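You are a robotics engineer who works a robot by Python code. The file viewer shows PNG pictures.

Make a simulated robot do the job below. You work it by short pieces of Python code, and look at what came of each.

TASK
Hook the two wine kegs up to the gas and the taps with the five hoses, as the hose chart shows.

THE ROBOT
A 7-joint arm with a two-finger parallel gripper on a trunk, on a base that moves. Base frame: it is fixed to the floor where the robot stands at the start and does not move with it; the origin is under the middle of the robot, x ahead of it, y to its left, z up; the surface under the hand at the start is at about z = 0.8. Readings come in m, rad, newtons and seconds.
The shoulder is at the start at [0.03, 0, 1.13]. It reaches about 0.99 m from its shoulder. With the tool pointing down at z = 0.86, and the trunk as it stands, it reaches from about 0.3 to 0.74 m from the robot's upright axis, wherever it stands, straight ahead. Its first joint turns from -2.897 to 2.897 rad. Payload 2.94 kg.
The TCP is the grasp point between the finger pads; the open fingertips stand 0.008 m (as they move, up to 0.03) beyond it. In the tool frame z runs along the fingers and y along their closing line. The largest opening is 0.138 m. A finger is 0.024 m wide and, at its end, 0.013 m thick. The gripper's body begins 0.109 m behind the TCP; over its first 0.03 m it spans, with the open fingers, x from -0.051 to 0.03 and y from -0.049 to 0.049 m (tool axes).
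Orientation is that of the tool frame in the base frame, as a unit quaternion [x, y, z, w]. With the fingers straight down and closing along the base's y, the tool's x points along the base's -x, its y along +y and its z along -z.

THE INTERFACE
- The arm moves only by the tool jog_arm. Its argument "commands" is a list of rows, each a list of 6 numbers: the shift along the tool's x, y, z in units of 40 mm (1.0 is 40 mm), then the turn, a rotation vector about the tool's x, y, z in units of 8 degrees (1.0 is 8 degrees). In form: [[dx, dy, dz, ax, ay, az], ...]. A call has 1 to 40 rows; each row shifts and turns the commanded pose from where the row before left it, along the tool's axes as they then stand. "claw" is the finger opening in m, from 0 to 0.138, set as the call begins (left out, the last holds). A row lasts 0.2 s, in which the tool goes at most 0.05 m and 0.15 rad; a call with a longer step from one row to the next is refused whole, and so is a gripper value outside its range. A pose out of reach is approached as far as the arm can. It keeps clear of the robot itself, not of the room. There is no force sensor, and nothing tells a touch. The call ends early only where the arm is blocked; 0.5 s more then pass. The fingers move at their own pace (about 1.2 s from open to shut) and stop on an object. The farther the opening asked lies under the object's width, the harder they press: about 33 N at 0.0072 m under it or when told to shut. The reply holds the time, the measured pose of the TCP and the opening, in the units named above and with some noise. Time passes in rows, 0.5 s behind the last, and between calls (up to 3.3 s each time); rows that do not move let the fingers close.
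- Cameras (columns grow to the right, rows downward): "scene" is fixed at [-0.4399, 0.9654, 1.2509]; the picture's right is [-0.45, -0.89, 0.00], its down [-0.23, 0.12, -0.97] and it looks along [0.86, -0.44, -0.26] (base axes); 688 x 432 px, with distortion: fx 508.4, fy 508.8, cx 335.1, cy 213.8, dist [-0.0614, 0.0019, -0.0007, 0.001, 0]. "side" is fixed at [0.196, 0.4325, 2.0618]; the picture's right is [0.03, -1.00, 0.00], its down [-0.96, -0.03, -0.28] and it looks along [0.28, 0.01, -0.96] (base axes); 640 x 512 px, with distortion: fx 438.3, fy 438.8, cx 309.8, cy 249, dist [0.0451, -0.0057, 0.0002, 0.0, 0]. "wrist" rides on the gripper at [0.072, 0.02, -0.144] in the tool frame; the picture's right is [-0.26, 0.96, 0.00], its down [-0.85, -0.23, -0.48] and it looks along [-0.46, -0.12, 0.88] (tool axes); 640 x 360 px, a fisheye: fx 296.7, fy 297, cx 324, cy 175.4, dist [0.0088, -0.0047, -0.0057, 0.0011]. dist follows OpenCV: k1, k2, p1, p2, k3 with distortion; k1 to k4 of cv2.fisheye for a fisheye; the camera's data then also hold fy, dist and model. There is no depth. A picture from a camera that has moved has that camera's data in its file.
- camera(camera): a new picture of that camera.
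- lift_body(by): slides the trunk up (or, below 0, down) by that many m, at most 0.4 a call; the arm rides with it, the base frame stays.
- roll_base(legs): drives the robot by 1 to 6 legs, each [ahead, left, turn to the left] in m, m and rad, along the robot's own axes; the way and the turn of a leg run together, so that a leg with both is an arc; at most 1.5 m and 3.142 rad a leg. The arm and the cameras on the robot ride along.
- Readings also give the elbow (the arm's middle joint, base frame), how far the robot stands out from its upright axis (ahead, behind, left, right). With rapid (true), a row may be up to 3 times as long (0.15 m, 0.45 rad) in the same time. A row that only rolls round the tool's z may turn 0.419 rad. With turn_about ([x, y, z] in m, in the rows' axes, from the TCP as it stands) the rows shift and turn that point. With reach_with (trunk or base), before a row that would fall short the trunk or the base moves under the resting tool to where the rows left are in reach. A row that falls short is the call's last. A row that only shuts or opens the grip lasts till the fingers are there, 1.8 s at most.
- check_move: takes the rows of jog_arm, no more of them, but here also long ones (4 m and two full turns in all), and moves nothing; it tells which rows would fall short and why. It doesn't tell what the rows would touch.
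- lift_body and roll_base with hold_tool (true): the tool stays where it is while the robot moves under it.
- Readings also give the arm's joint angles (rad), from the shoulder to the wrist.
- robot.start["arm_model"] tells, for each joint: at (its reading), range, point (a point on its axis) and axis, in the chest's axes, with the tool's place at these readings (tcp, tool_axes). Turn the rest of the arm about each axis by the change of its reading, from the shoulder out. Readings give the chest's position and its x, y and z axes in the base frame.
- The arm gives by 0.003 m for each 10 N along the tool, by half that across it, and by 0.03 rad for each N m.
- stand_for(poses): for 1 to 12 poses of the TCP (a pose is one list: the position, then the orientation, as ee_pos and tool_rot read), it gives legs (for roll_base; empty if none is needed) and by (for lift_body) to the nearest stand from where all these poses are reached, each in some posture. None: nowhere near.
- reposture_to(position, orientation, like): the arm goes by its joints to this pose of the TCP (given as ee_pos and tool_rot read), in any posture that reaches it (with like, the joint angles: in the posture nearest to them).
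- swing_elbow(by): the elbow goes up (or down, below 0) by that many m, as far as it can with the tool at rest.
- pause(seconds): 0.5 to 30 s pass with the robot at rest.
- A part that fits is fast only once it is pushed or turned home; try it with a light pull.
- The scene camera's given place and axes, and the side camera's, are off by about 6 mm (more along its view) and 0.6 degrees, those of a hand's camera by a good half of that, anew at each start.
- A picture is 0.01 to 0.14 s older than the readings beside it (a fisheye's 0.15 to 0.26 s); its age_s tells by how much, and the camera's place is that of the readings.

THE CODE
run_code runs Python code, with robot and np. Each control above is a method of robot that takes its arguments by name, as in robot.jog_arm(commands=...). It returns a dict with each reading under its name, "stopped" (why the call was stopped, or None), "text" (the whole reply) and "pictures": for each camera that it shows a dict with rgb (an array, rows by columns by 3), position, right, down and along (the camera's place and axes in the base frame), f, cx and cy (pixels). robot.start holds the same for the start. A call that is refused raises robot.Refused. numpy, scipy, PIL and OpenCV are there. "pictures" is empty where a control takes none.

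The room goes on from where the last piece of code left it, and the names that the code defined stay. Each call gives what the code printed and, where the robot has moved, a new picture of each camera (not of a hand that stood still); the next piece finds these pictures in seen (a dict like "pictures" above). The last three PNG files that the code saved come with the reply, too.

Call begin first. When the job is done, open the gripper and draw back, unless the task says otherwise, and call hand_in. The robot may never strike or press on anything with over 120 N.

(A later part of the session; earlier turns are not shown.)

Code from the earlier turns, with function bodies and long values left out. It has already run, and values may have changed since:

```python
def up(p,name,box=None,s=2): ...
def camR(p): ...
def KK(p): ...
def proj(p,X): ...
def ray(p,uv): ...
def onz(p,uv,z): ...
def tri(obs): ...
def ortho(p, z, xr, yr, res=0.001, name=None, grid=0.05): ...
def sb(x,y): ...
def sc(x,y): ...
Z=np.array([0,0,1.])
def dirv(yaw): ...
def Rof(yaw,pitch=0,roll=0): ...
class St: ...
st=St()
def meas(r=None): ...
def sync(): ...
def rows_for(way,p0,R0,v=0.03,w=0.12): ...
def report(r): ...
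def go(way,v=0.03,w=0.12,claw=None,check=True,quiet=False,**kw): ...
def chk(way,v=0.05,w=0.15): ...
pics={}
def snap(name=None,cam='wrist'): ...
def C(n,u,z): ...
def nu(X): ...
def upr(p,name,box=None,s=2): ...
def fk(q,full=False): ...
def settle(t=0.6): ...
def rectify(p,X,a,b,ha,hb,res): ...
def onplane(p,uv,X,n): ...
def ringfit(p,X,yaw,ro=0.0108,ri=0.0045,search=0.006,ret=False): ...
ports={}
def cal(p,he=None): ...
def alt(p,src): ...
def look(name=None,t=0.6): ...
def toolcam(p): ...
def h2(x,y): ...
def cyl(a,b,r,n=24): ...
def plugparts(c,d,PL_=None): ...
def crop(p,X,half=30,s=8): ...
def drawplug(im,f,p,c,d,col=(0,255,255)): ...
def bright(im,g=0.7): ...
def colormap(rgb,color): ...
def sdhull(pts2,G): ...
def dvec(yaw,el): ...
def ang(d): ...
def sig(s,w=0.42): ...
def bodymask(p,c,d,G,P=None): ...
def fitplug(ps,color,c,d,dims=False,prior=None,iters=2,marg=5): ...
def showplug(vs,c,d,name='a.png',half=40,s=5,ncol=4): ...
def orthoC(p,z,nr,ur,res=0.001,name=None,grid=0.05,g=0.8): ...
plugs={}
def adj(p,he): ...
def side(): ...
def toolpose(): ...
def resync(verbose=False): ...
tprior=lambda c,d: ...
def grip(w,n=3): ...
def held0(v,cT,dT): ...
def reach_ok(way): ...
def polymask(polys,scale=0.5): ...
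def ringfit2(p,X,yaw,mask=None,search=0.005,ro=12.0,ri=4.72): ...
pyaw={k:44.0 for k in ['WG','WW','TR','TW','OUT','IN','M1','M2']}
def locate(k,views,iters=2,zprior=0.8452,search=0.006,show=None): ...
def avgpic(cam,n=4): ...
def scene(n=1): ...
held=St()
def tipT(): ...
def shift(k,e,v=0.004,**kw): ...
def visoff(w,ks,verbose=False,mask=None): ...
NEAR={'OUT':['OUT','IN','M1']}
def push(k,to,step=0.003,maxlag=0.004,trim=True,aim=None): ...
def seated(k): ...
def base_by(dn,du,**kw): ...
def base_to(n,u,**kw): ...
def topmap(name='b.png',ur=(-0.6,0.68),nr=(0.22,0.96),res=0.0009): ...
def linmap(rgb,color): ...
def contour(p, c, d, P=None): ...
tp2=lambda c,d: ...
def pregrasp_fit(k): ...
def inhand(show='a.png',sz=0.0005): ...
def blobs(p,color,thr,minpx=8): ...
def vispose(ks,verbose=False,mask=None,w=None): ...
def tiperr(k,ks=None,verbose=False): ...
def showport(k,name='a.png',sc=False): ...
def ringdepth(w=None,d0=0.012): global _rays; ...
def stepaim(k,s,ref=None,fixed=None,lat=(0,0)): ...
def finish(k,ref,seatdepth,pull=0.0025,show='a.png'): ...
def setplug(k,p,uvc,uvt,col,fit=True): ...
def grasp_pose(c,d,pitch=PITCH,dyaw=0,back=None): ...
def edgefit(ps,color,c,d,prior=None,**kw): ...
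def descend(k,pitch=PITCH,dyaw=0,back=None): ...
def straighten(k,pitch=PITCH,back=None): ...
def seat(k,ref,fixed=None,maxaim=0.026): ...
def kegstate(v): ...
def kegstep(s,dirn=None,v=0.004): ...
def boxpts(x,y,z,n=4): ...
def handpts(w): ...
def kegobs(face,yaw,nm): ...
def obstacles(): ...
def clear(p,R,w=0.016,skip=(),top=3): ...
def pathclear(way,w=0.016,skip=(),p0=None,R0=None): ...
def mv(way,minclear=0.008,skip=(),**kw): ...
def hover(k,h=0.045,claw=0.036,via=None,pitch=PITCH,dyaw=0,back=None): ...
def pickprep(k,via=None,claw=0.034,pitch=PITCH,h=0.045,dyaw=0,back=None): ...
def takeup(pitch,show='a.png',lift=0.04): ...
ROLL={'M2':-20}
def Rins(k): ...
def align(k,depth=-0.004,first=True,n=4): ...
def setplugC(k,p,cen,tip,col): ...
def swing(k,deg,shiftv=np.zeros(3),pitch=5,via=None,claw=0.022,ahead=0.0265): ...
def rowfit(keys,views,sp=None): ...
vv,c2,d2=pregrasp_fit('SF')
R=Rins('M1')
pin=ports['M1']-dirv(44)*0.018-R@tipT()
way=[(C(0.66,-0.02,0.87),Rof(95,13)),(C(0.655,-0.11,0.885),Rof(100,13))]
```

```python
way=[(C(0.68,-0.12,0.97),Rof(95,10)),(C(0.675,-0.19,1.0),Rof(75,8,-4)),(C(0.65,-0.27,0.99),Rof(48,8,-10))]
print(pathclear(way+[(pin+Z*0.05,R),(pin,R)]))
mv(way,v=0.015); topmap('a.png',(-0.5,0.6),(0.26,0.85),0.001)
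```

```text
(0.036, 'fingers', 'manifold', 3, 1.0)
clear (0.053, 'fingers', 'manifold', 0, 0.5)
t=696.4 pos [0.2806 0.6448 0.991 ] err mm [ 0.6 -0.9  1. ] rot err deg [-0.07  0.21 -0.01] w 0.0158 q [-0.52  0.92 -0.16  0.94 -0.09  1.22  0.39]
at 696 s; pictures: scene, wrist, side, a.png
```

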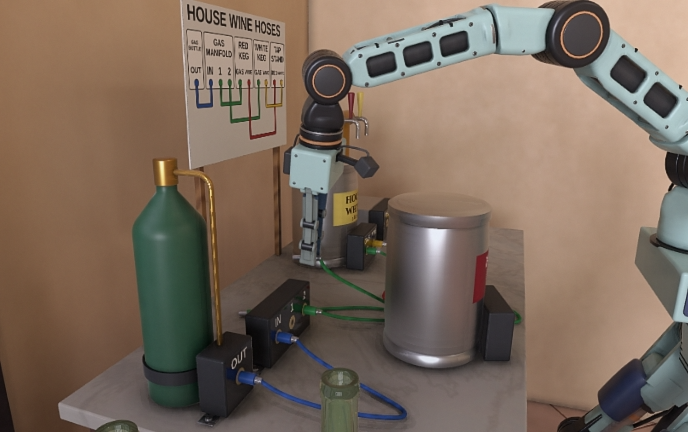

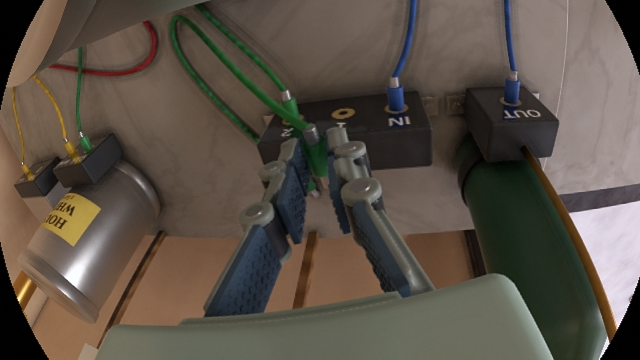

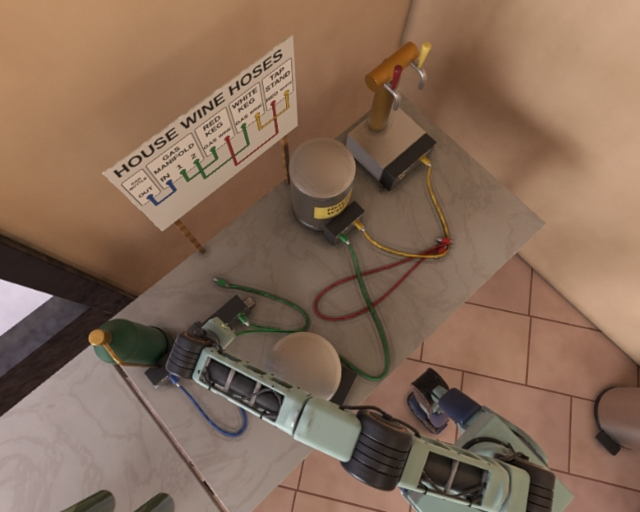

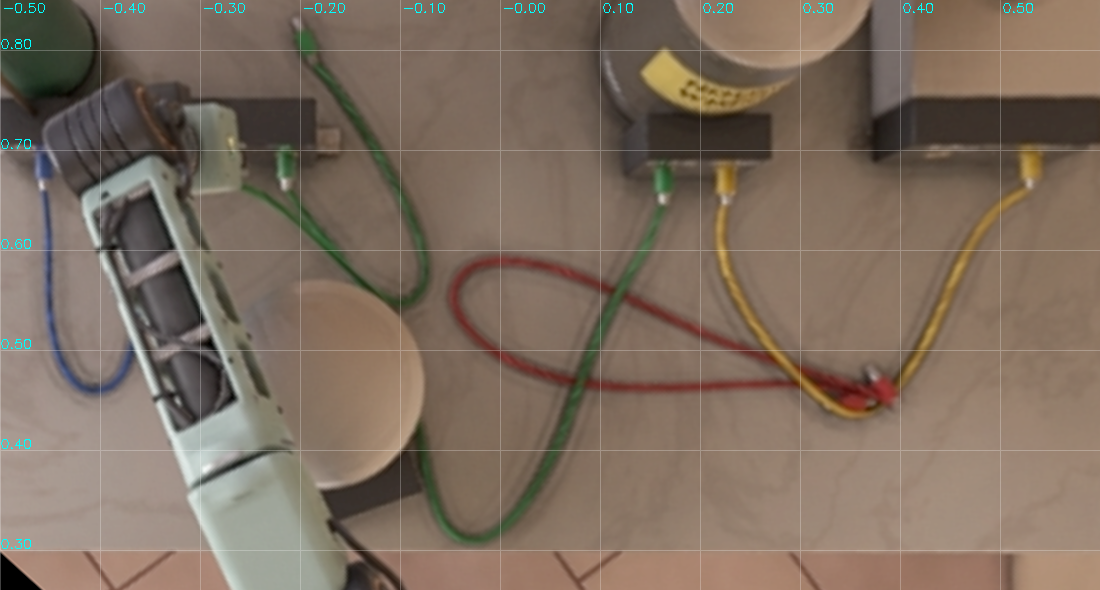

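```python
mv([(pin+Z*0.05,R),(pin,R)],v=0.015); align('M1'); w=showport('M1')
```

```text
clear (0.036, 'fingers', 'manifold', 0, 1.0)
t=698.7 pos [0.2674 0.6395 0.8685] err mm [0.2 1.6 0. ] rot err deg [-0.19  0.06  0.29] w 0.0158 q [-0.62  1.01 -0.22  1.17 -0.14  0.88  0.58] 
  rings [('M1', 0.31, [1.2, -0.4], [0.3, -0.1])]
 tip [-14.3  -0.2  -0.4] est [-14.3  -0.2  -0.4] ang [ 0.1 -0.1]
 tip [-12.2  -0.4   0.9] est [-11.9  -0.2   0.4] ang [ 0.1 -0.1]
 tip [-8.7  1.1  0.6] est [-8.9  0.4  0.2] ang [ 0. -0.]
 tip [-6.7  1.1 -0.2] est [-6.5  0.3 -0.1] ang [ 0.1 -0.1]
 tip [-3.   1.2 -0.9] est [-3.8  0.2 -0.2] ang [ 0.1 -0. ]
at 705 s; pictures: scene, wrist, side, a.png
```

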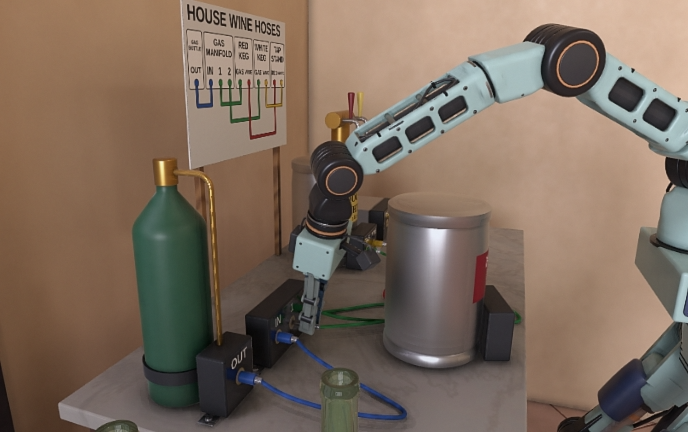

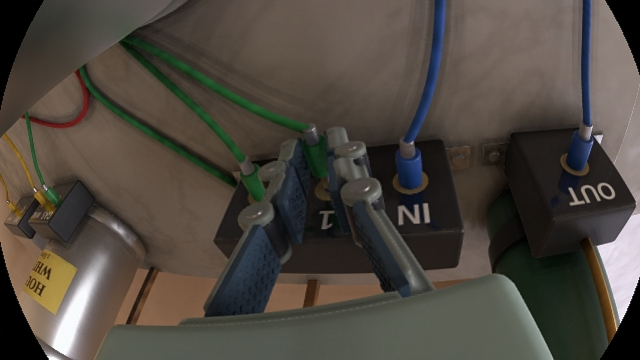

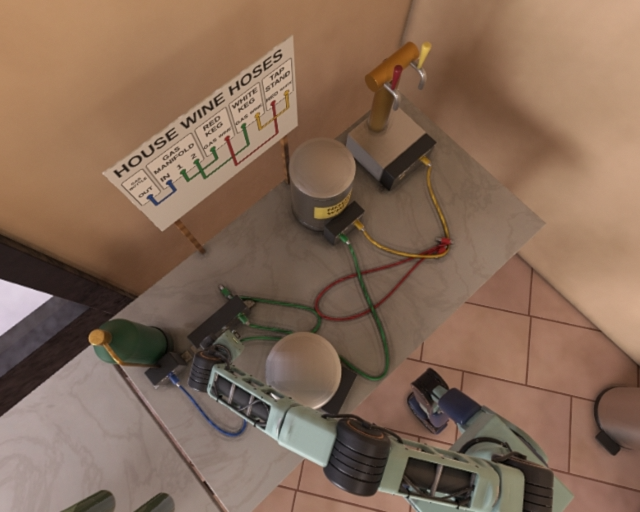

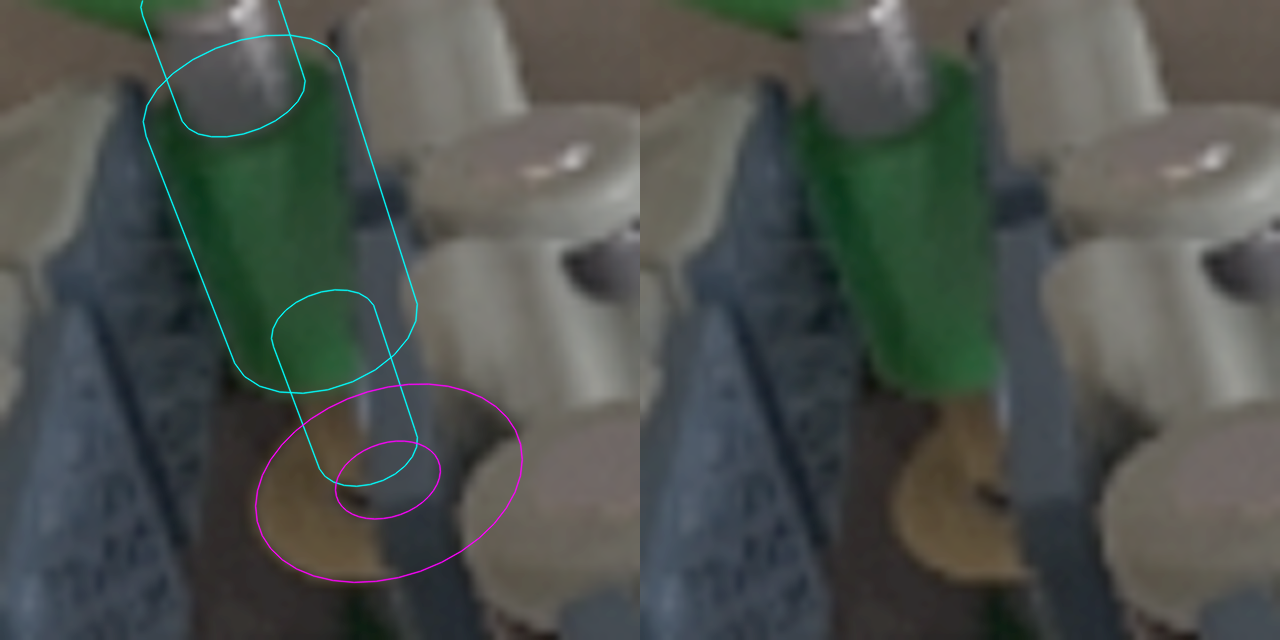

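```python
e,a=tiperr('M1',verbose=True); print(np.round(e*1e3,1))
shift('M1',[0,-0.7*e[1],0]); settle(0.6); e,a=tiperr('M1',verbose=True); print(np.round(e*1e3,1))
if abs(e[1])<0.0008:
    ok=seat('M1',['M1','IN','M2']); print(ok)
w=showport('M1')
```

```text
rings [('M1', 0.21, [0.7, -0.2], [0.2, -0.1])]
[-3.   1.2 -0.9]
  rings [('M1', 0.24, [0.4, -0.7], [0.2, -0.2])]
[-4.2 -0.5  0. ]
 aim -0.5 ring -1.3 (0.95) tip [ 0.  -0.  -1.1] ray -1.1 ang [ 0.  -0.1] w 0.0158 
 aim 2.8 ring 1.5 (0.97) tip [ 2.5  0.2 -0.6] ray 1.9 ang [-0.3  0.1] w 0.0158 
 aim 6.1 ring 3.1 (0.96) tip [ 3.6  0.5 -0.5] ray 3.2 ang [-0.3 -0.1] w 0.0158 
 aim 9.1 ring 6.4 (0.97) tip [ 7.2  0.9 -0. ] ray 7.1 ang [-0.2 -0. ] w 0.0158 
 aim 12.1 ring 7.6 (0.97) tip [ 7.7  1.  -0.4] ray 7.2 ang [-0.4 -0.4] w 0.0158 
 aim 15.1 ring 8.9 (0.97) tip [ 8.9  1.1 -0.2] ray 8.7 ang [-0.5 -0.7] w 0.0158 
 aim 18.1 ring 13.5 (0.97) tip [14.   1.  -0.1] ray 13.9 ang [-0.4 -0.5] w 0.0158 
 aim 19.7 ring 14.0 (0.98) tip [14.4  1.  -0.1] ray 14.2 ang [-0.4 -0.6] w 0.0158 
 aim 21.3 ring 13.9 (0.98) tip [14.3  0.5  0.2] ray 14.6 ang [-0.3 -0.8] w 0.0158 
 aim 22.9 ring 14.0 (0.98) tip [14.8  1.2  0.3] ray 15.1 ang [-0.4 -1. ] w 0.0158 
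 aim 24.5 ring 14.0 (0.98) tip [14.1  2.3 -0.7] ray 13.4 ang [-0.5 -1.1] w 0.0158 
lag limit
False
at 718 s; pictures: scene, wrist, side, a.png
```

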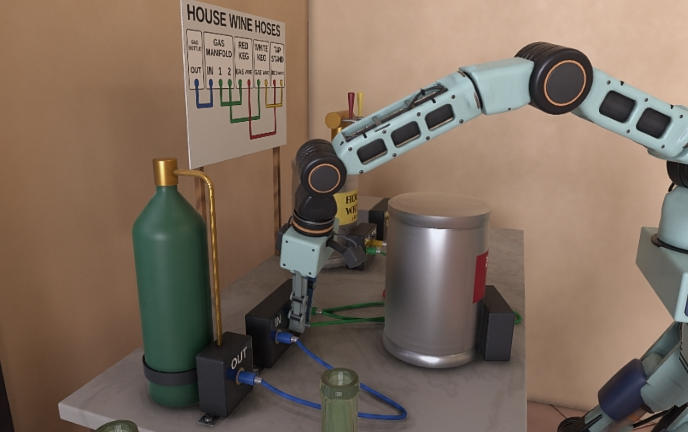

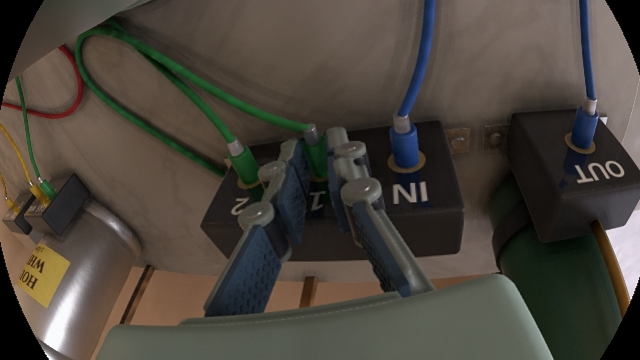

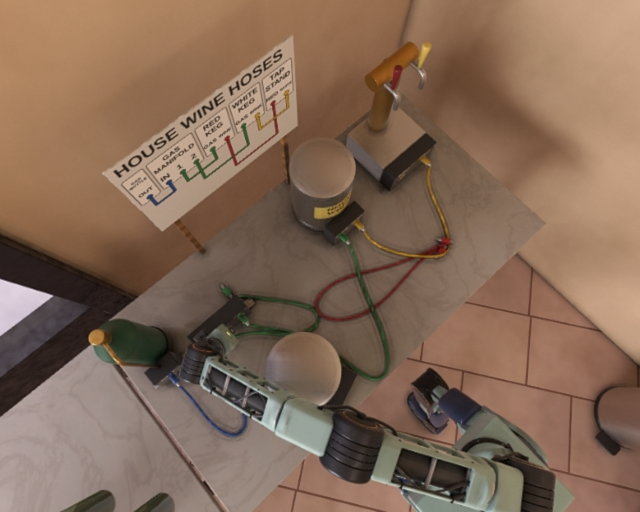

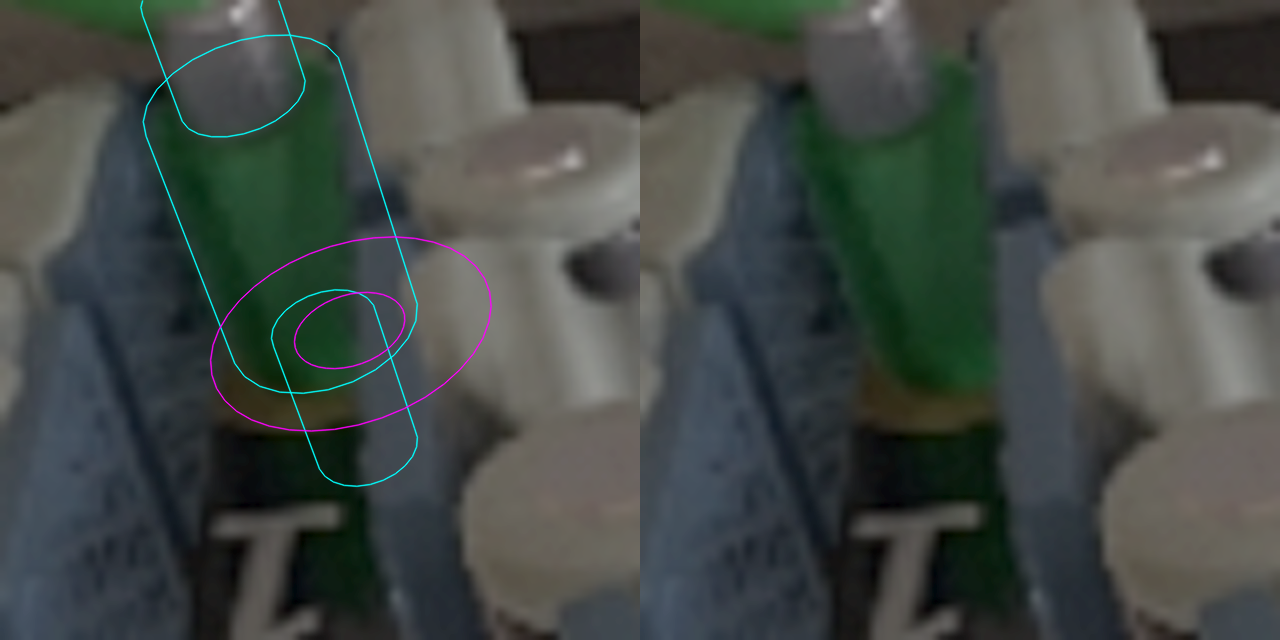

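```python
finish('M1',['M1','IN','M2'],0.0144)
```

```text
aim 11.9 ring 13.8 (0.98) tip [13.4 -0.1  0.4] ray 13.7 ang [-0.2  0.1] w 0.0158 
 aim 16.4 ring 13.9 (0.98) tip [14.2  0.4  1.1] ray 15.2 ang [-0.4 -0.3] w 0.0158 
 aim 14.4 ring 13.8 (0.98) tip [13.8  0.5  0.8] ray 14.5 ang [-0.2 -0.2] w 0.0158 
width 0.0337 None
at 726 s; pictures: scene, wrist, side, a.png
```

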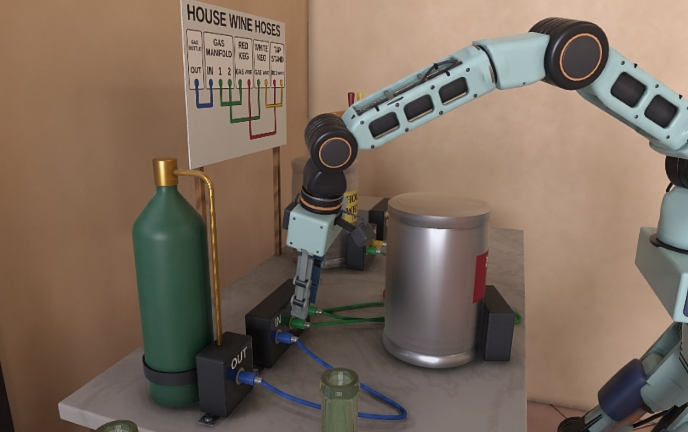

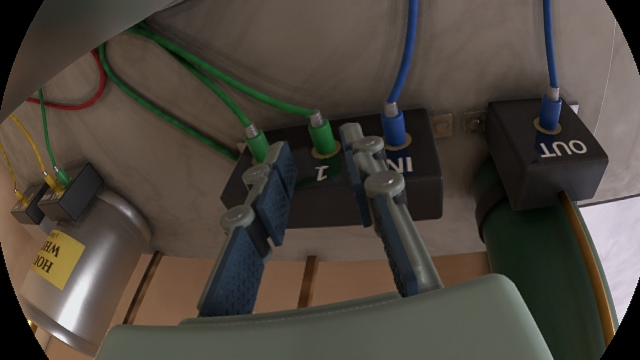

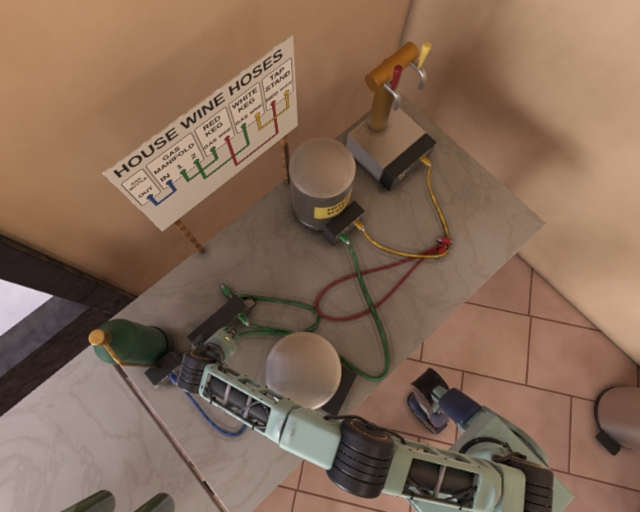

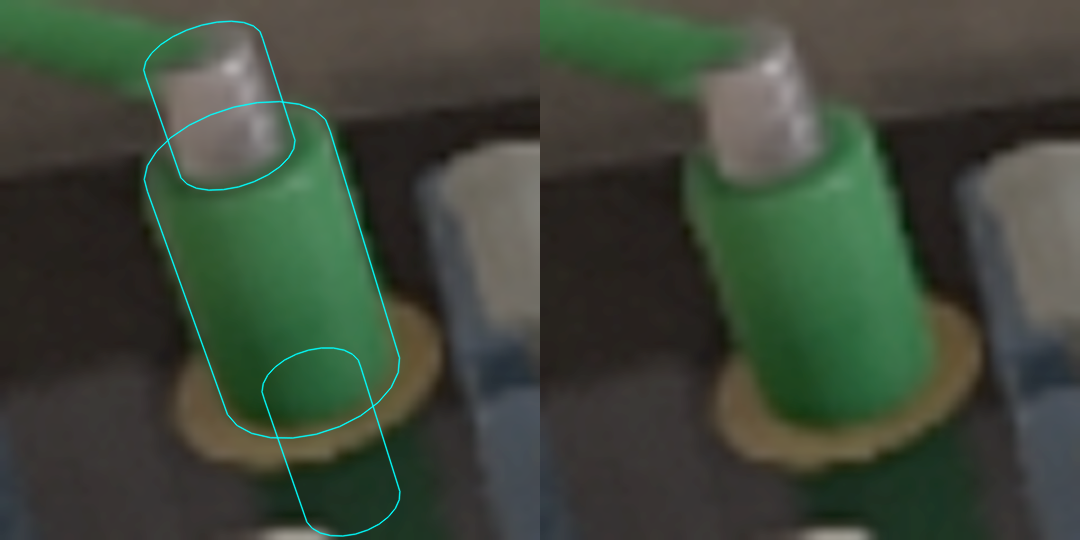

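```python
way=[(C(0.65,-0.28,0.97),None),(C(0.70,-0.22,0.985),Rof(48,13,0)),(C(0.75,-0.17,0.975),Rof(50,20,0))]
print(pathclear(way,0.034),reach_ok(way))
mv(way); resync(); v=look('sg2'); orthoC(v,0.8083,(0.62,0.85),(-0.3,-0.04),0.0003,'a.png',0.02);  topmap('b.png',(-0.5,0.6),(0.26,0.9),0.001)
```

```text
(0.018, 'fingers', 'manifold', 0, 0.2) True
clear (0.018, 'fingers', 'manifold', 0, 0.2)
t=728.3 pos [0.4207 0.6427 0.9753] err mm [-0.7 -0.6  0.3] rot err deg [-0.18 -0.3   0.05] w 0.0337 q [-0.23  0.91 -0.06  1.02  0.    0.86  0.11]
at 729 s; pictures: scene, wrist, side, a.png, b.png
```

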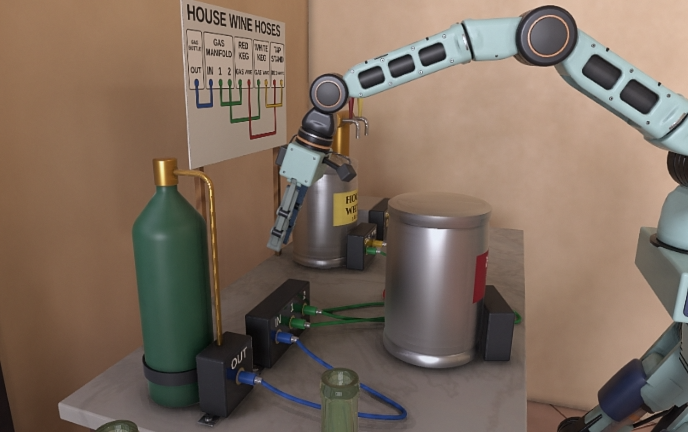

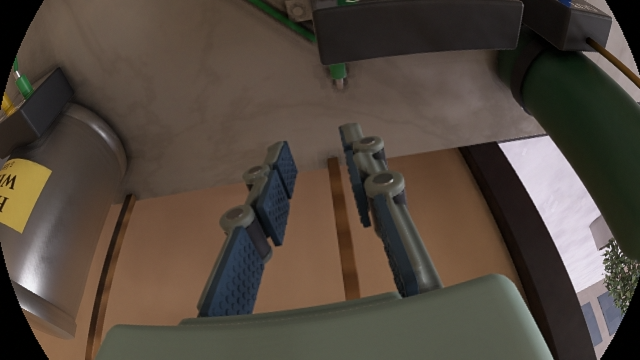

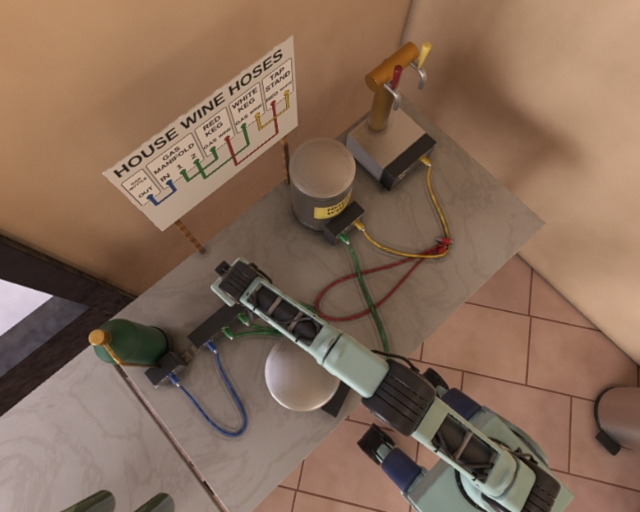

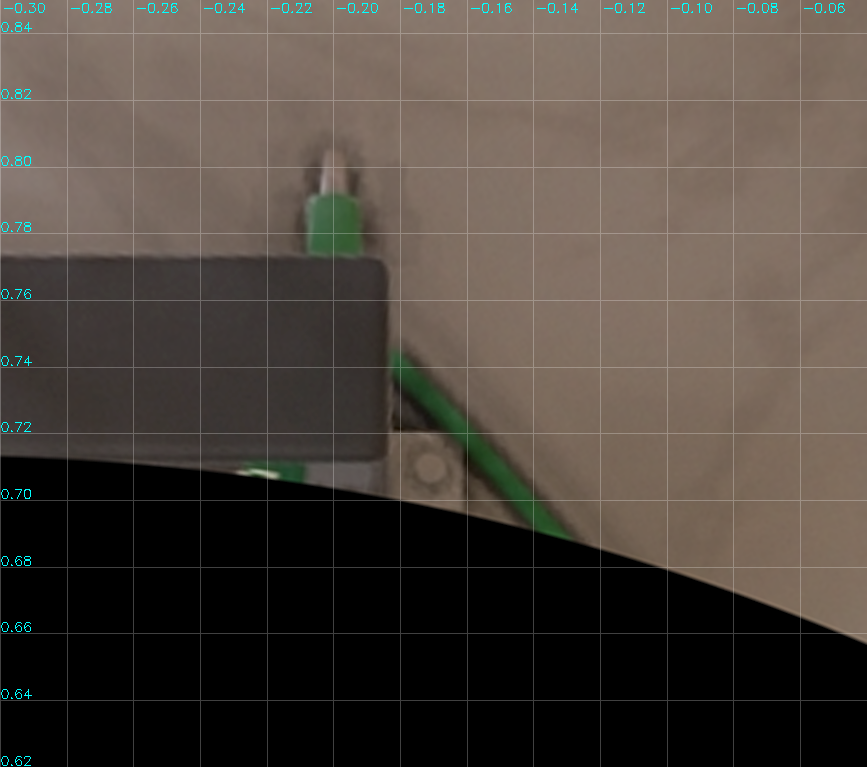

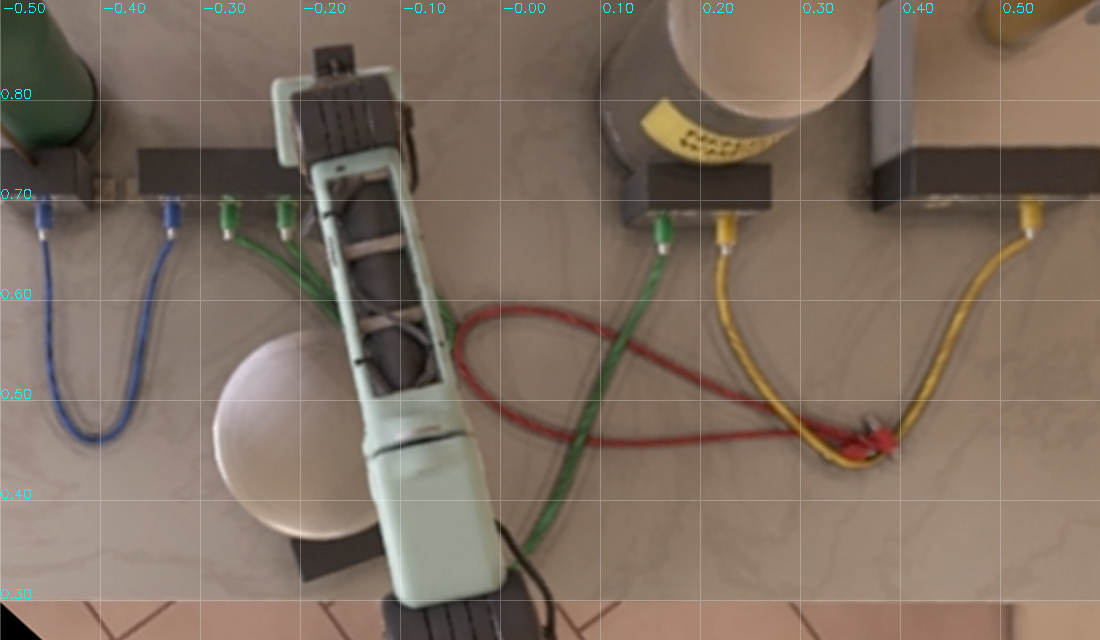

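```python
c=C(0.7795,-0.200,0.8083)
for pit in (13,10,8,5):
    for dy in (0,15):
        p,R=grasp_pose(c,dirv(44),pit,dy)
        pp=np.radians(pit); tip=np.array([-0.004,0,0.025])+0.0265*np.array([-np.cos(pp),0,np.sin(pp)]); Rg=Rof(pyaw['RG'],pit)
        print(pit,dy,clear(p,R,0.032,top=2),reach_ok([(p+Z*0.1,R),(p,R)]),clear(ports['RG']+dirv(pyaw['RG'])*0.014-Rg@tip,Rg,0.034,top=2))
print(st.last['text'][:900])
```

```text
13 0 [(0.011, 'fingers', 'manifold'), (0.044, 'body', 'manifold')] True [(0.004, 'fingers', 'red keg block'), (0.037, 'block', 'red keg')]
13 15 [(0.002, 'fingers', 'manifold'), (0.044, 'body', 'manifold')] True [(0.004, 'fingers', 'red keg block'), (0.037, 'block', 'red keg')]
would fall short: row 2 (row 2: the arm is stretched; short by 0.007 m and 0.035 rad; no clear posture reaches the last pose from here; it does with the base 0.1 m ahead and 0.0 to the left; it does with the tool turned by [0.175, -0.192, 0.0] rad about the base axes; with reach_with the robot looks for a place from which the rows are in reach)
10 0 [(0.015, 'fingers', 'manifold'), (0.046, 'body', 'manifold')] False [(0.004, 'fingers', 'red keg block'), (0.029, 'block', 'red keg')]
would fall short: row 2 (row 2: the arm is stretched; short by 0.005 m and 0.017 rad; no clear posture reaches the last pose from here; it does with the base 0.1 m ahead and 0.0 to the left; it does with the tool turned by [0.227, -0.14, 0.0] rad about the base axes; with reach_with the robot looks for a place from which the rows are in reach)
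10 15 [(0.006, 'fingers', 'manifold'), (0.046, 'body', 'manifold')] False [(0.004, 'fingers', 'red keg block'), (0.029, 'block', 'red keg')]
would fall short: row 2 (row 2: the arm is stretched; short by 0.014 m and 0.052 rad; no clear posture reaches the last pose from here; it does with the base 0.1 m ahead and 0.0 to the left; it does with the tool turned by [0.524, -0.017, 0.052] rad about the base axes; with reach_with the robot looks for a place from which the rows are in reach)
8 0 [(0.017, 'fingers', 'manifold'), (0.048, 'body', 'manifold')] False [(0.004, 'fingers', 'red keg block'), (0.024, 'block', 'red keg')]
would fall short: row 2 (row 2: the arm is stretched; short by 0.012 m and 0.052 rad; no clear posture reaches the last pose from here; it does with the base 0.1 m ahead and 0.0 to the left; it does with the tool turned by [0.227, -0.14, 0.0] rad about the base axes; with reach_with the robot looks for a place from which the rows are in reach)
8 15 [(0.008, 'fingers', 'manifold'), (0.048, 'body', 'manifold')] False [(0.004, 'fingers', 'red keg block'), (0.024, 'block', 'red keg')]
would fall short: row 2 (row 2: the arm is stretched; short by 0.022 m and 0.105 rad; no clear posture reaches the last pose from here; it does with the base 0.1 m ahead and 0.0 to the left; it does with the tool turned by [0.524, -0.017, 0.035] rad about the base axes; with reach_with the robot looks for a place from which the rows are in reach)
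5 0 [(0.021, 'fingers', 'manifold'), (0.049, 'body', 'manifold')] False [(0.004, 'fingers', 'red keg block'), (0.016, 'block', 'red keg')]
would fall short: row 3 (row 3: the arm is stretched; short by 0.022 m and 0.105 rad; no clear posture reaches the last pose from here; it does with the base 0.1 m ahead and 0.0 to the left; it does with the tool turned by [0.454, -0.262, 0.0] rad about the base axes; with reach_with the robot looks for a place from which the rows are in reach)
5 15 [(0.012, 'fingers', 'manifold'), (0.049, 'body', 'manifold')] False [(0.004, 'fingers', 'red keg block'), (0.016, 'block', 'red keg')]
clock: 729.4
ee_pos: [0.4208, 0.6426, 0.9751]
tool_rot: [-0.416, 0.892, 0.071, 0.159]
gripper_width: 0.0337
joint angles: [-0.234, 0.913, -0.059, 1.023, 0.005, 0.859, 0.11]
elbow: [0.1679, 0.2919, 1.3239]
trunk travel left (down, up): [-0.351, 0.103]
robot x, y, heading: [-0.0187, 0.0122, 0.782]
stands out: [0.778, 0.283, 0.283, 0.283]
chest position: [-0.016, 0.0121, 1.1298]
chest axes: [[0.7096, 0.7046, 0.0], [-0.7046, 0.7096, 0.0], [0.0, 0.0, 1.0]]
at 729 s; pictures: scene, wrist, side
```

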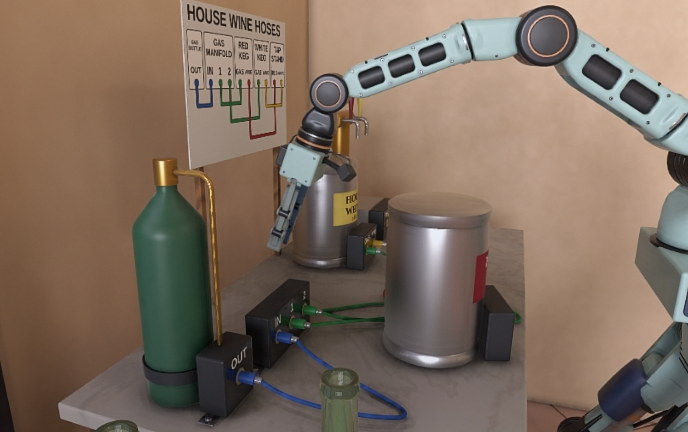

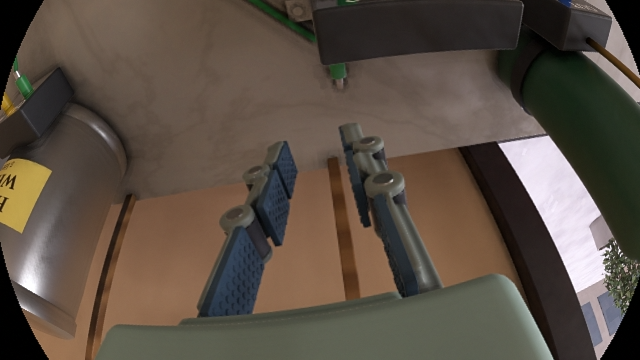

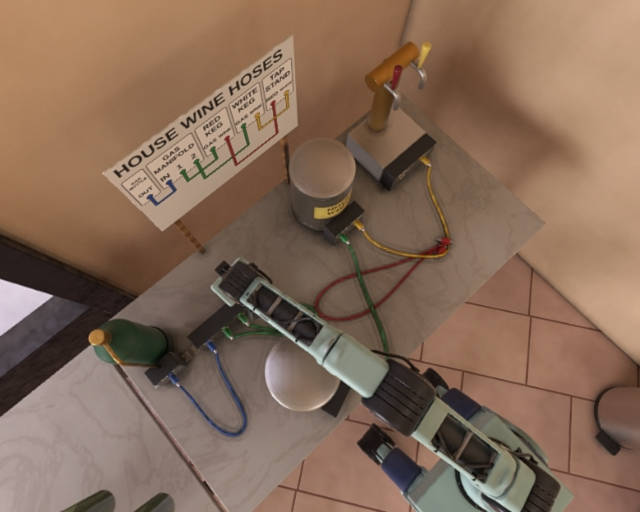

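```python
base_to(0.0,-0.135,hold_tool=True)
setplugC('SG',pics['sg2'],(0.7795,-0.200),(0.806,-0.200),'green') if False else None
plugs['SG']=(C(0.7795,-0.200,0.8083),dvec(44,-2),'green')
p,R=grasp_pose(*plugs['SG'][:2],13)
mv([(p+Z*0.12,R),(p+Z*0.06,R)],claw=0.032); resync(); v=look('h_SG'); print(st.last['elbow'])
showplug([v],*plugs['SG'][:2],'a.png',60,6)
```

```text
heading 44.8 chest [-0.0005 -0.1362  1.128 ] tool [ 0.749  -0.1706  0.9743]
clear (0.023, 'fingers', 'manifold', 1, 1.0)
t=734.8 pos [0.4131 0.6786 0.8932] err mm [-1.9 -0.2  1.6] rot err deg [-0.08  0.08 -0.01] w 0.0315 q [-0.1   1.14 -0.06  0.78  0.04  0.99  0.08] 
[0.1439, 0.3805, 1.2444]
at 736 s; pictures: scene, wrist, side, a.png
```

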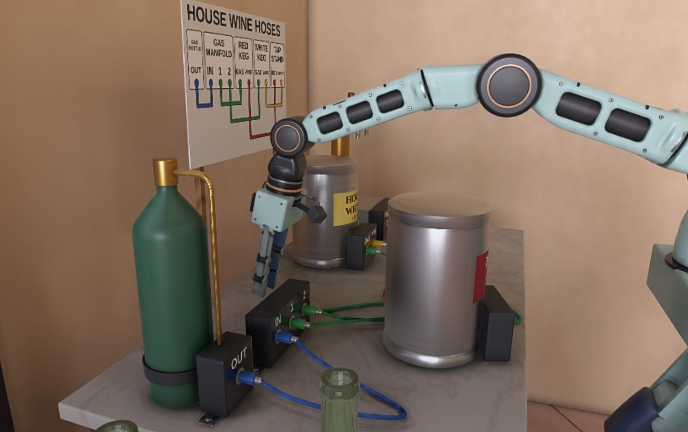

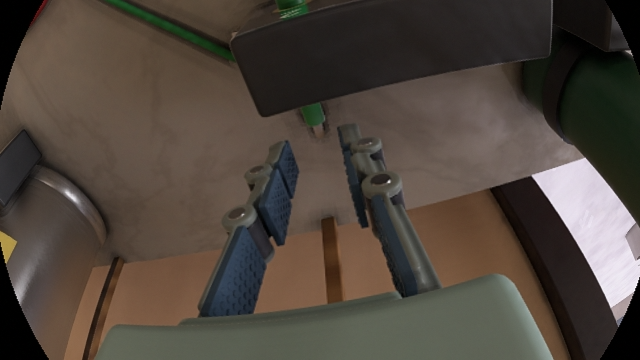

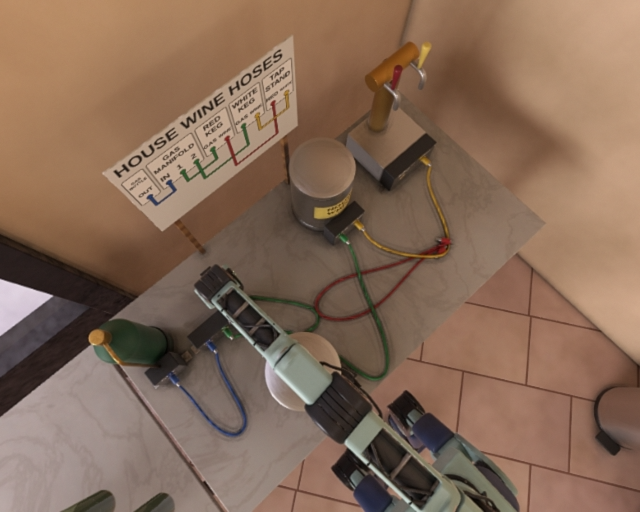

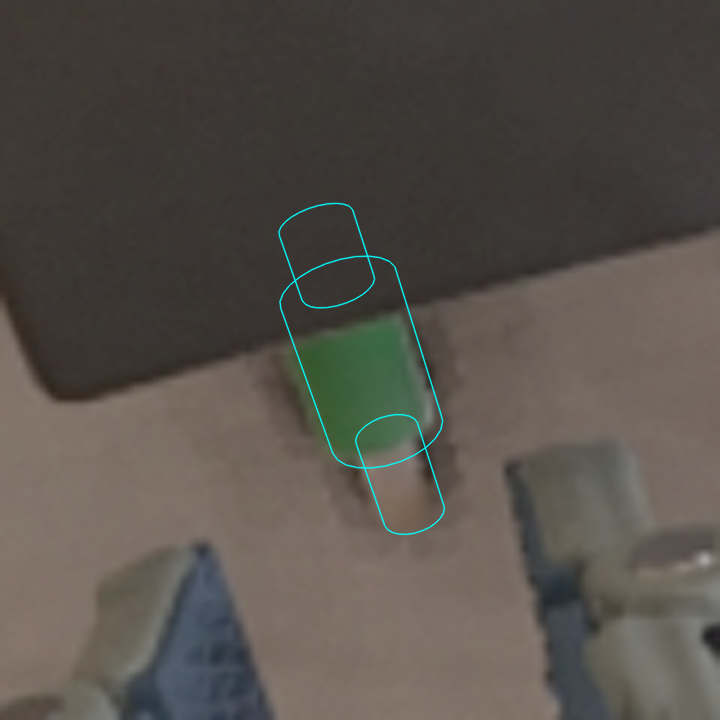

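```python
va,vb=pics['sg2'],pics['h_SG']
for z in (0.88,0.885,0.89): print(z,nu(onz(va,(323.5,65),z)),nu(onz(vb,(261,117),z)), nu(onz(vb,(400,86),z)))
orthoC(vb,0.8083,(0.74,0.82),(-0.24,-0.16),0.0001,'a.png',0.01)
```

```text
0.88 [ 0.7365 -0.1851  0.88  ] [ 0.7375 -0.18    0.88  ] [ 0.7407 -0.2569  0.88  ]
0.885 [ 0.734 -0.185  0.885] [ 0.7351 -0.1816  0.885 ] [ 0.7381 -0.2558  0.885 ]
0.89 [ 0.7315 -0.1849  0.89  ] [ 0.7326 -0.1831  0.89  ] [ 0.7356 -0.2547  0.89  ]
at 736 s; pictures: a.png
```

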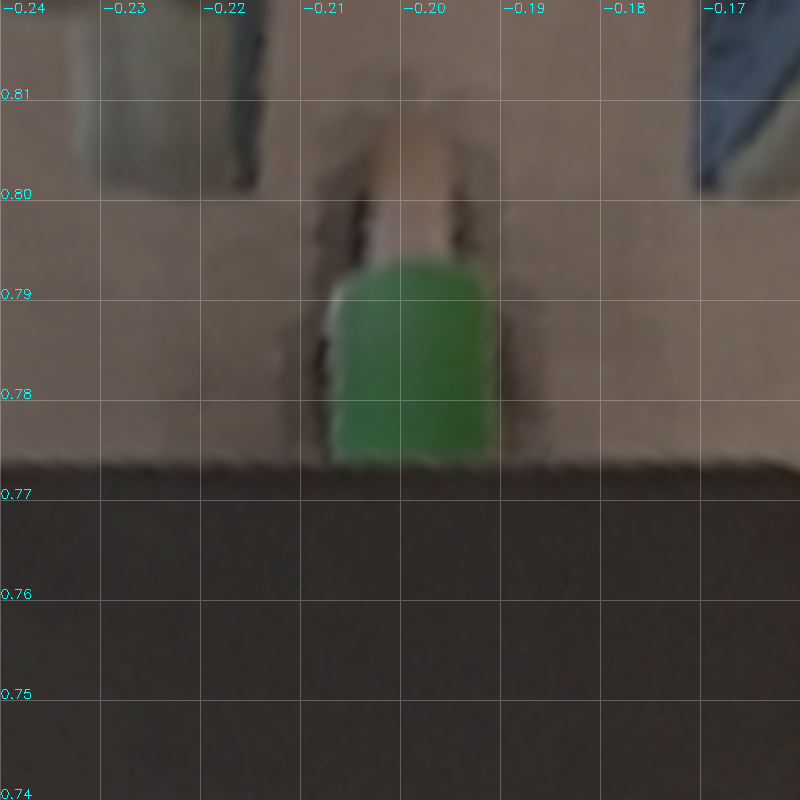

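```python
plugs['SG']=(C(0.7785,-0.199,0.8083),dvec(44,-2),'green')
p,R=grasp_pose(*plugs['SG'][:2],13); print(clear(p,R,0.032))
go([(p+Z*0.03,R)],v=0.012); go((p,R),v=0.006); v=look('d_SG'); print(nu(meas()[0]),nu(p),st.last['elbow'])
```

```text
[(0.01, 'fingers', 'manifold'), (0.044, 'body', 'manifold'), (0.056, 'camera', 'manifold')]
t=736.9 pos [0.4155 0.677  0.8595] err mm [ 0.5 -0.4 -2.1] rot err deg [-0.08  0.08 -0.01] w 0.0315 q [-0.1   1.19 -0.06  0.78  0.04  0.94  0.08] 
t=738.2 pos [0.4165 0.6766 0.8325] err mm [ 1.5 -0.8  0.9] rot err deg [-0.08  0.08 -0.01] w 0.0315 q [-0.1   1.24 -0.05  0.78  0.04  0.9   0.08] 
[ 0.7696 -0.1974  0.8325] [ 0.7691 -0.199   0.8316] [0.1539, 0.3895, 1.2161]
at 739 s; pictures: scene, wrist, side
```

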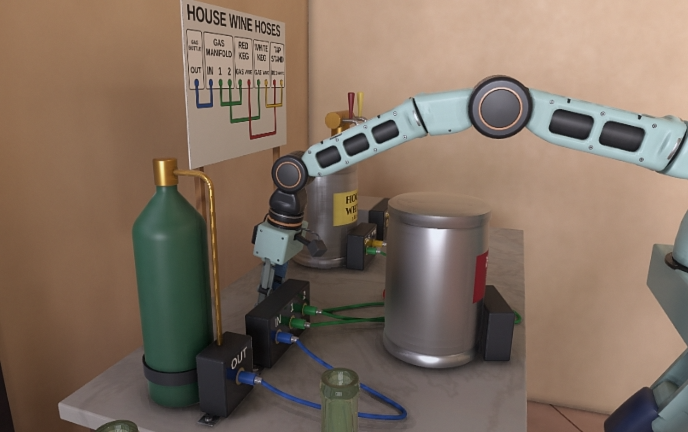

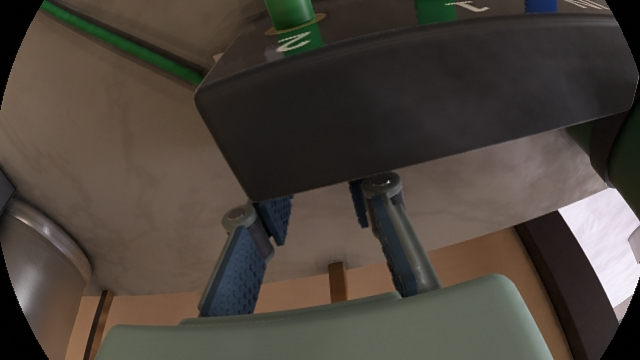

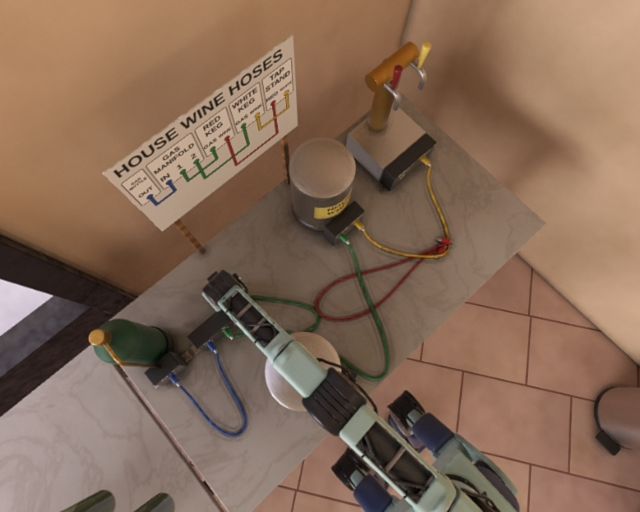

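```python
held.c=np.array([-0.004,0.0003,0.0255]); held.d=np.array([-np.cos(np.radians(13)),0,np.sin(np.radians(13))]); held.col='green'; held.k='SG'; held.z0=0.0255; held.p0=13.3
grip(0.02)
takeup(13,lift=0.11)
```

```text
width 0.0204 None
width 0.0158 None
{'base': (0.05, 8), 'far': (-0.05, 5), 'rear': (-0.5, 2), 'side': (0.02, 9)}
in hand [-0.0019  0.      0.0256] [-0.9763  0.0028  0.2164] pitch 12.5 tip [-0.0278  0.0001  0.0313] rms 0.23
use [-0.0016  0.0003  0.0252] 12.874966808157287 tip [-0.0274  0.0003  0.0311]
at 745 s; pictures: scene, wrist, side, a.png
```

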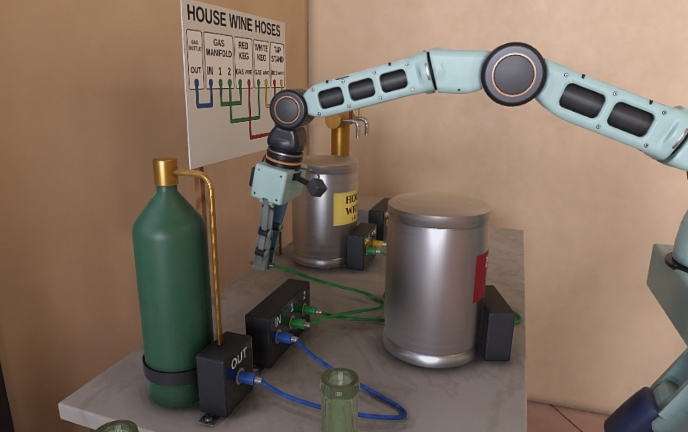

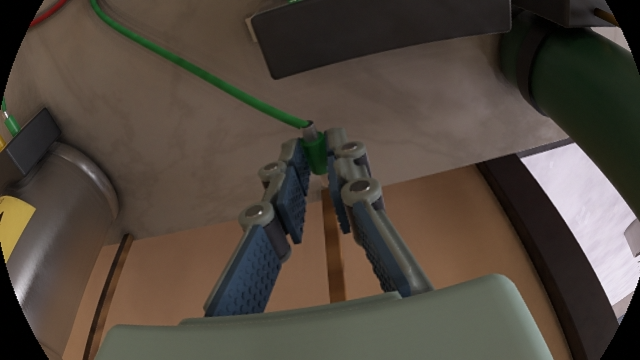

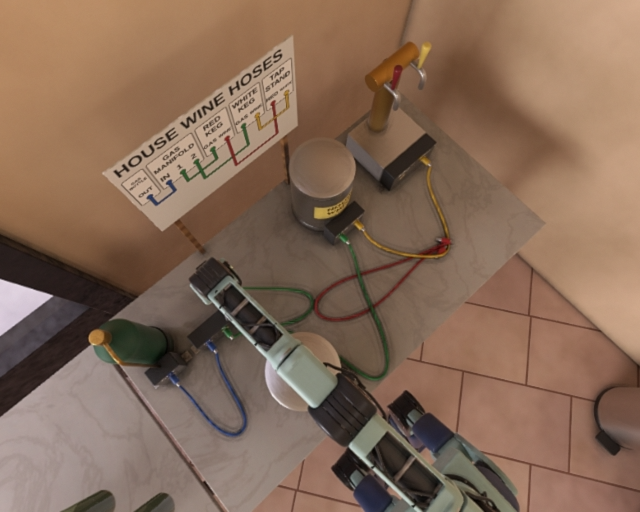

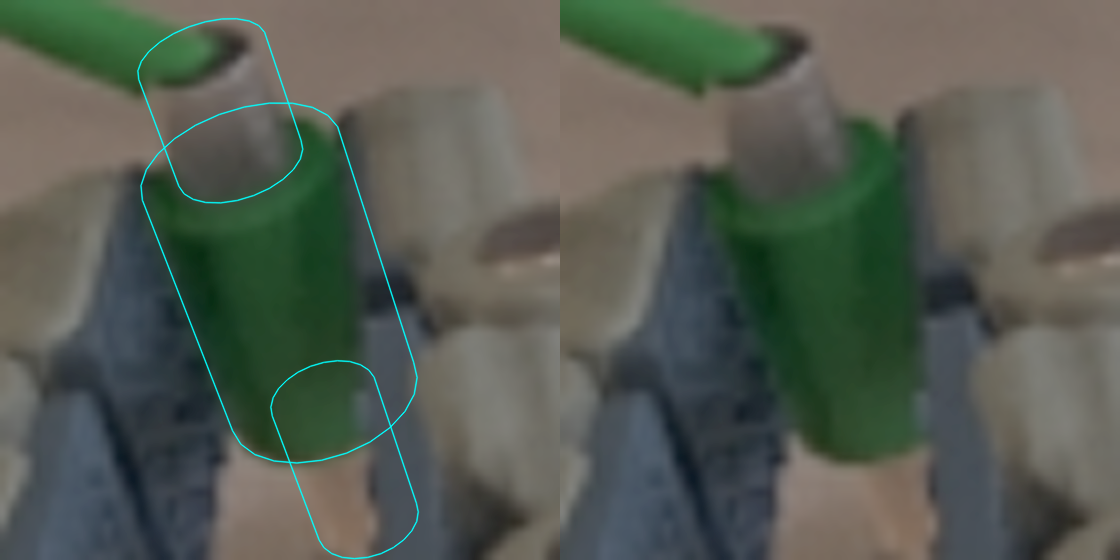

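```python
way=[(C(0.74,-0.20,1.03),Rof(44,20)),(C(0.68,-0.23,1.17),Rof(48,32)),(C(0.63,-0.30,1.31),Rof(55,42))]
mv(way,v=0.02); robot.pause(seconds=1.0)
up(scene(2),'a.png',(150,60,520,400),2)
```

```text
clear (0.045, 'fingers', 'manifold', 0, 0.14)
t=750.2 pos [0.2455 0.6524 1.3065] err mm [ 0.7 -1.  -3.5] rot err deg [0.38 0.18 0.03] w 0.0158 q [-0.29  0.15 -0.02  1.43 -0.08  0.82  0.14]
at 751 s; pictures: scene, wrist, side, a.png
```

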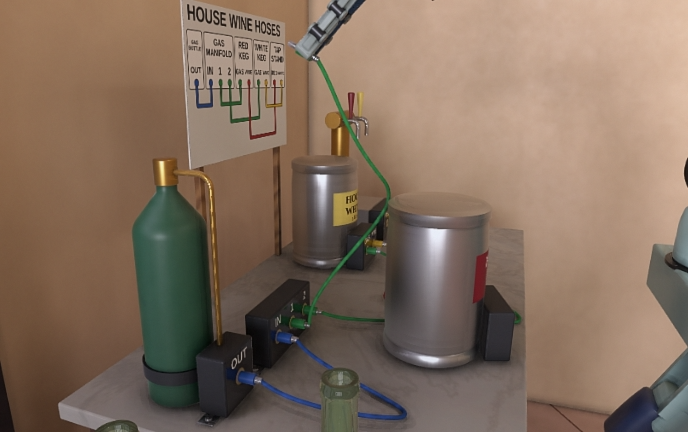

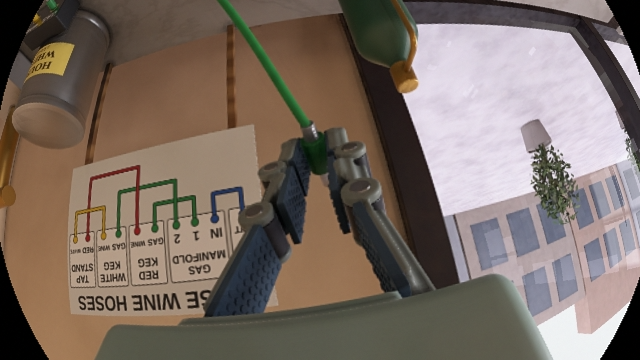

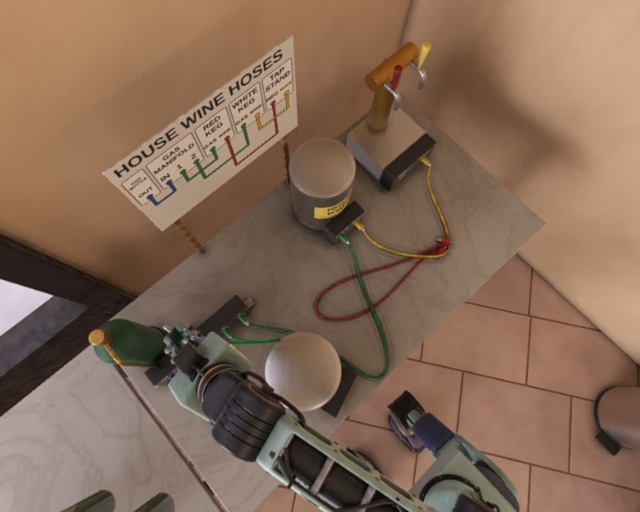

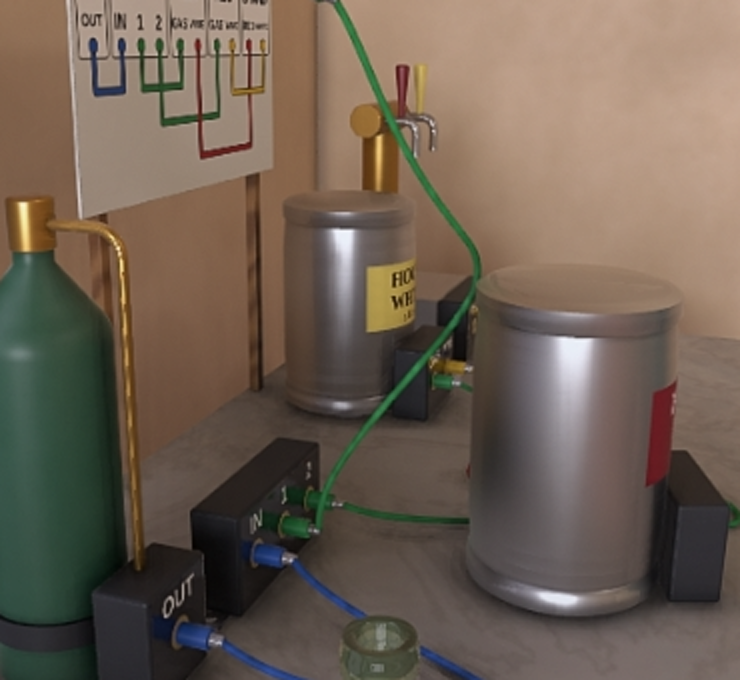

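```python
base_to(-0.13,-0.07,hold_tool=True)
way=[(C(0.58,-0.41,1.295),Rof(58,42)),(C(0.45,-0.43,1.20),Rof(60,35))]
mv(way,v=0.02); robot.pause(seconds=0.7)
up(scene(2),'a.png',(150,60,520,432),2)
```

```text
heading 44.8 chest [-0.1269 -0.071   1.129 ] tool [ 0.6313 -0.301   1.307 ]
clear (0.161, 'fingers', 'wine bottle', 1, 1.0)
t=759.7 pos [0.0233 0.6213 1.201 ] err mm [-1.7 -0.6  1. ] rot err deg [-0.2   0.11 -0.15] w 0.0158 q [-0.7   0.36 -0.05  1.39 -0.27  0.84  0.51]
at 760 s; pictures: scene, wrist, side, a.png
```

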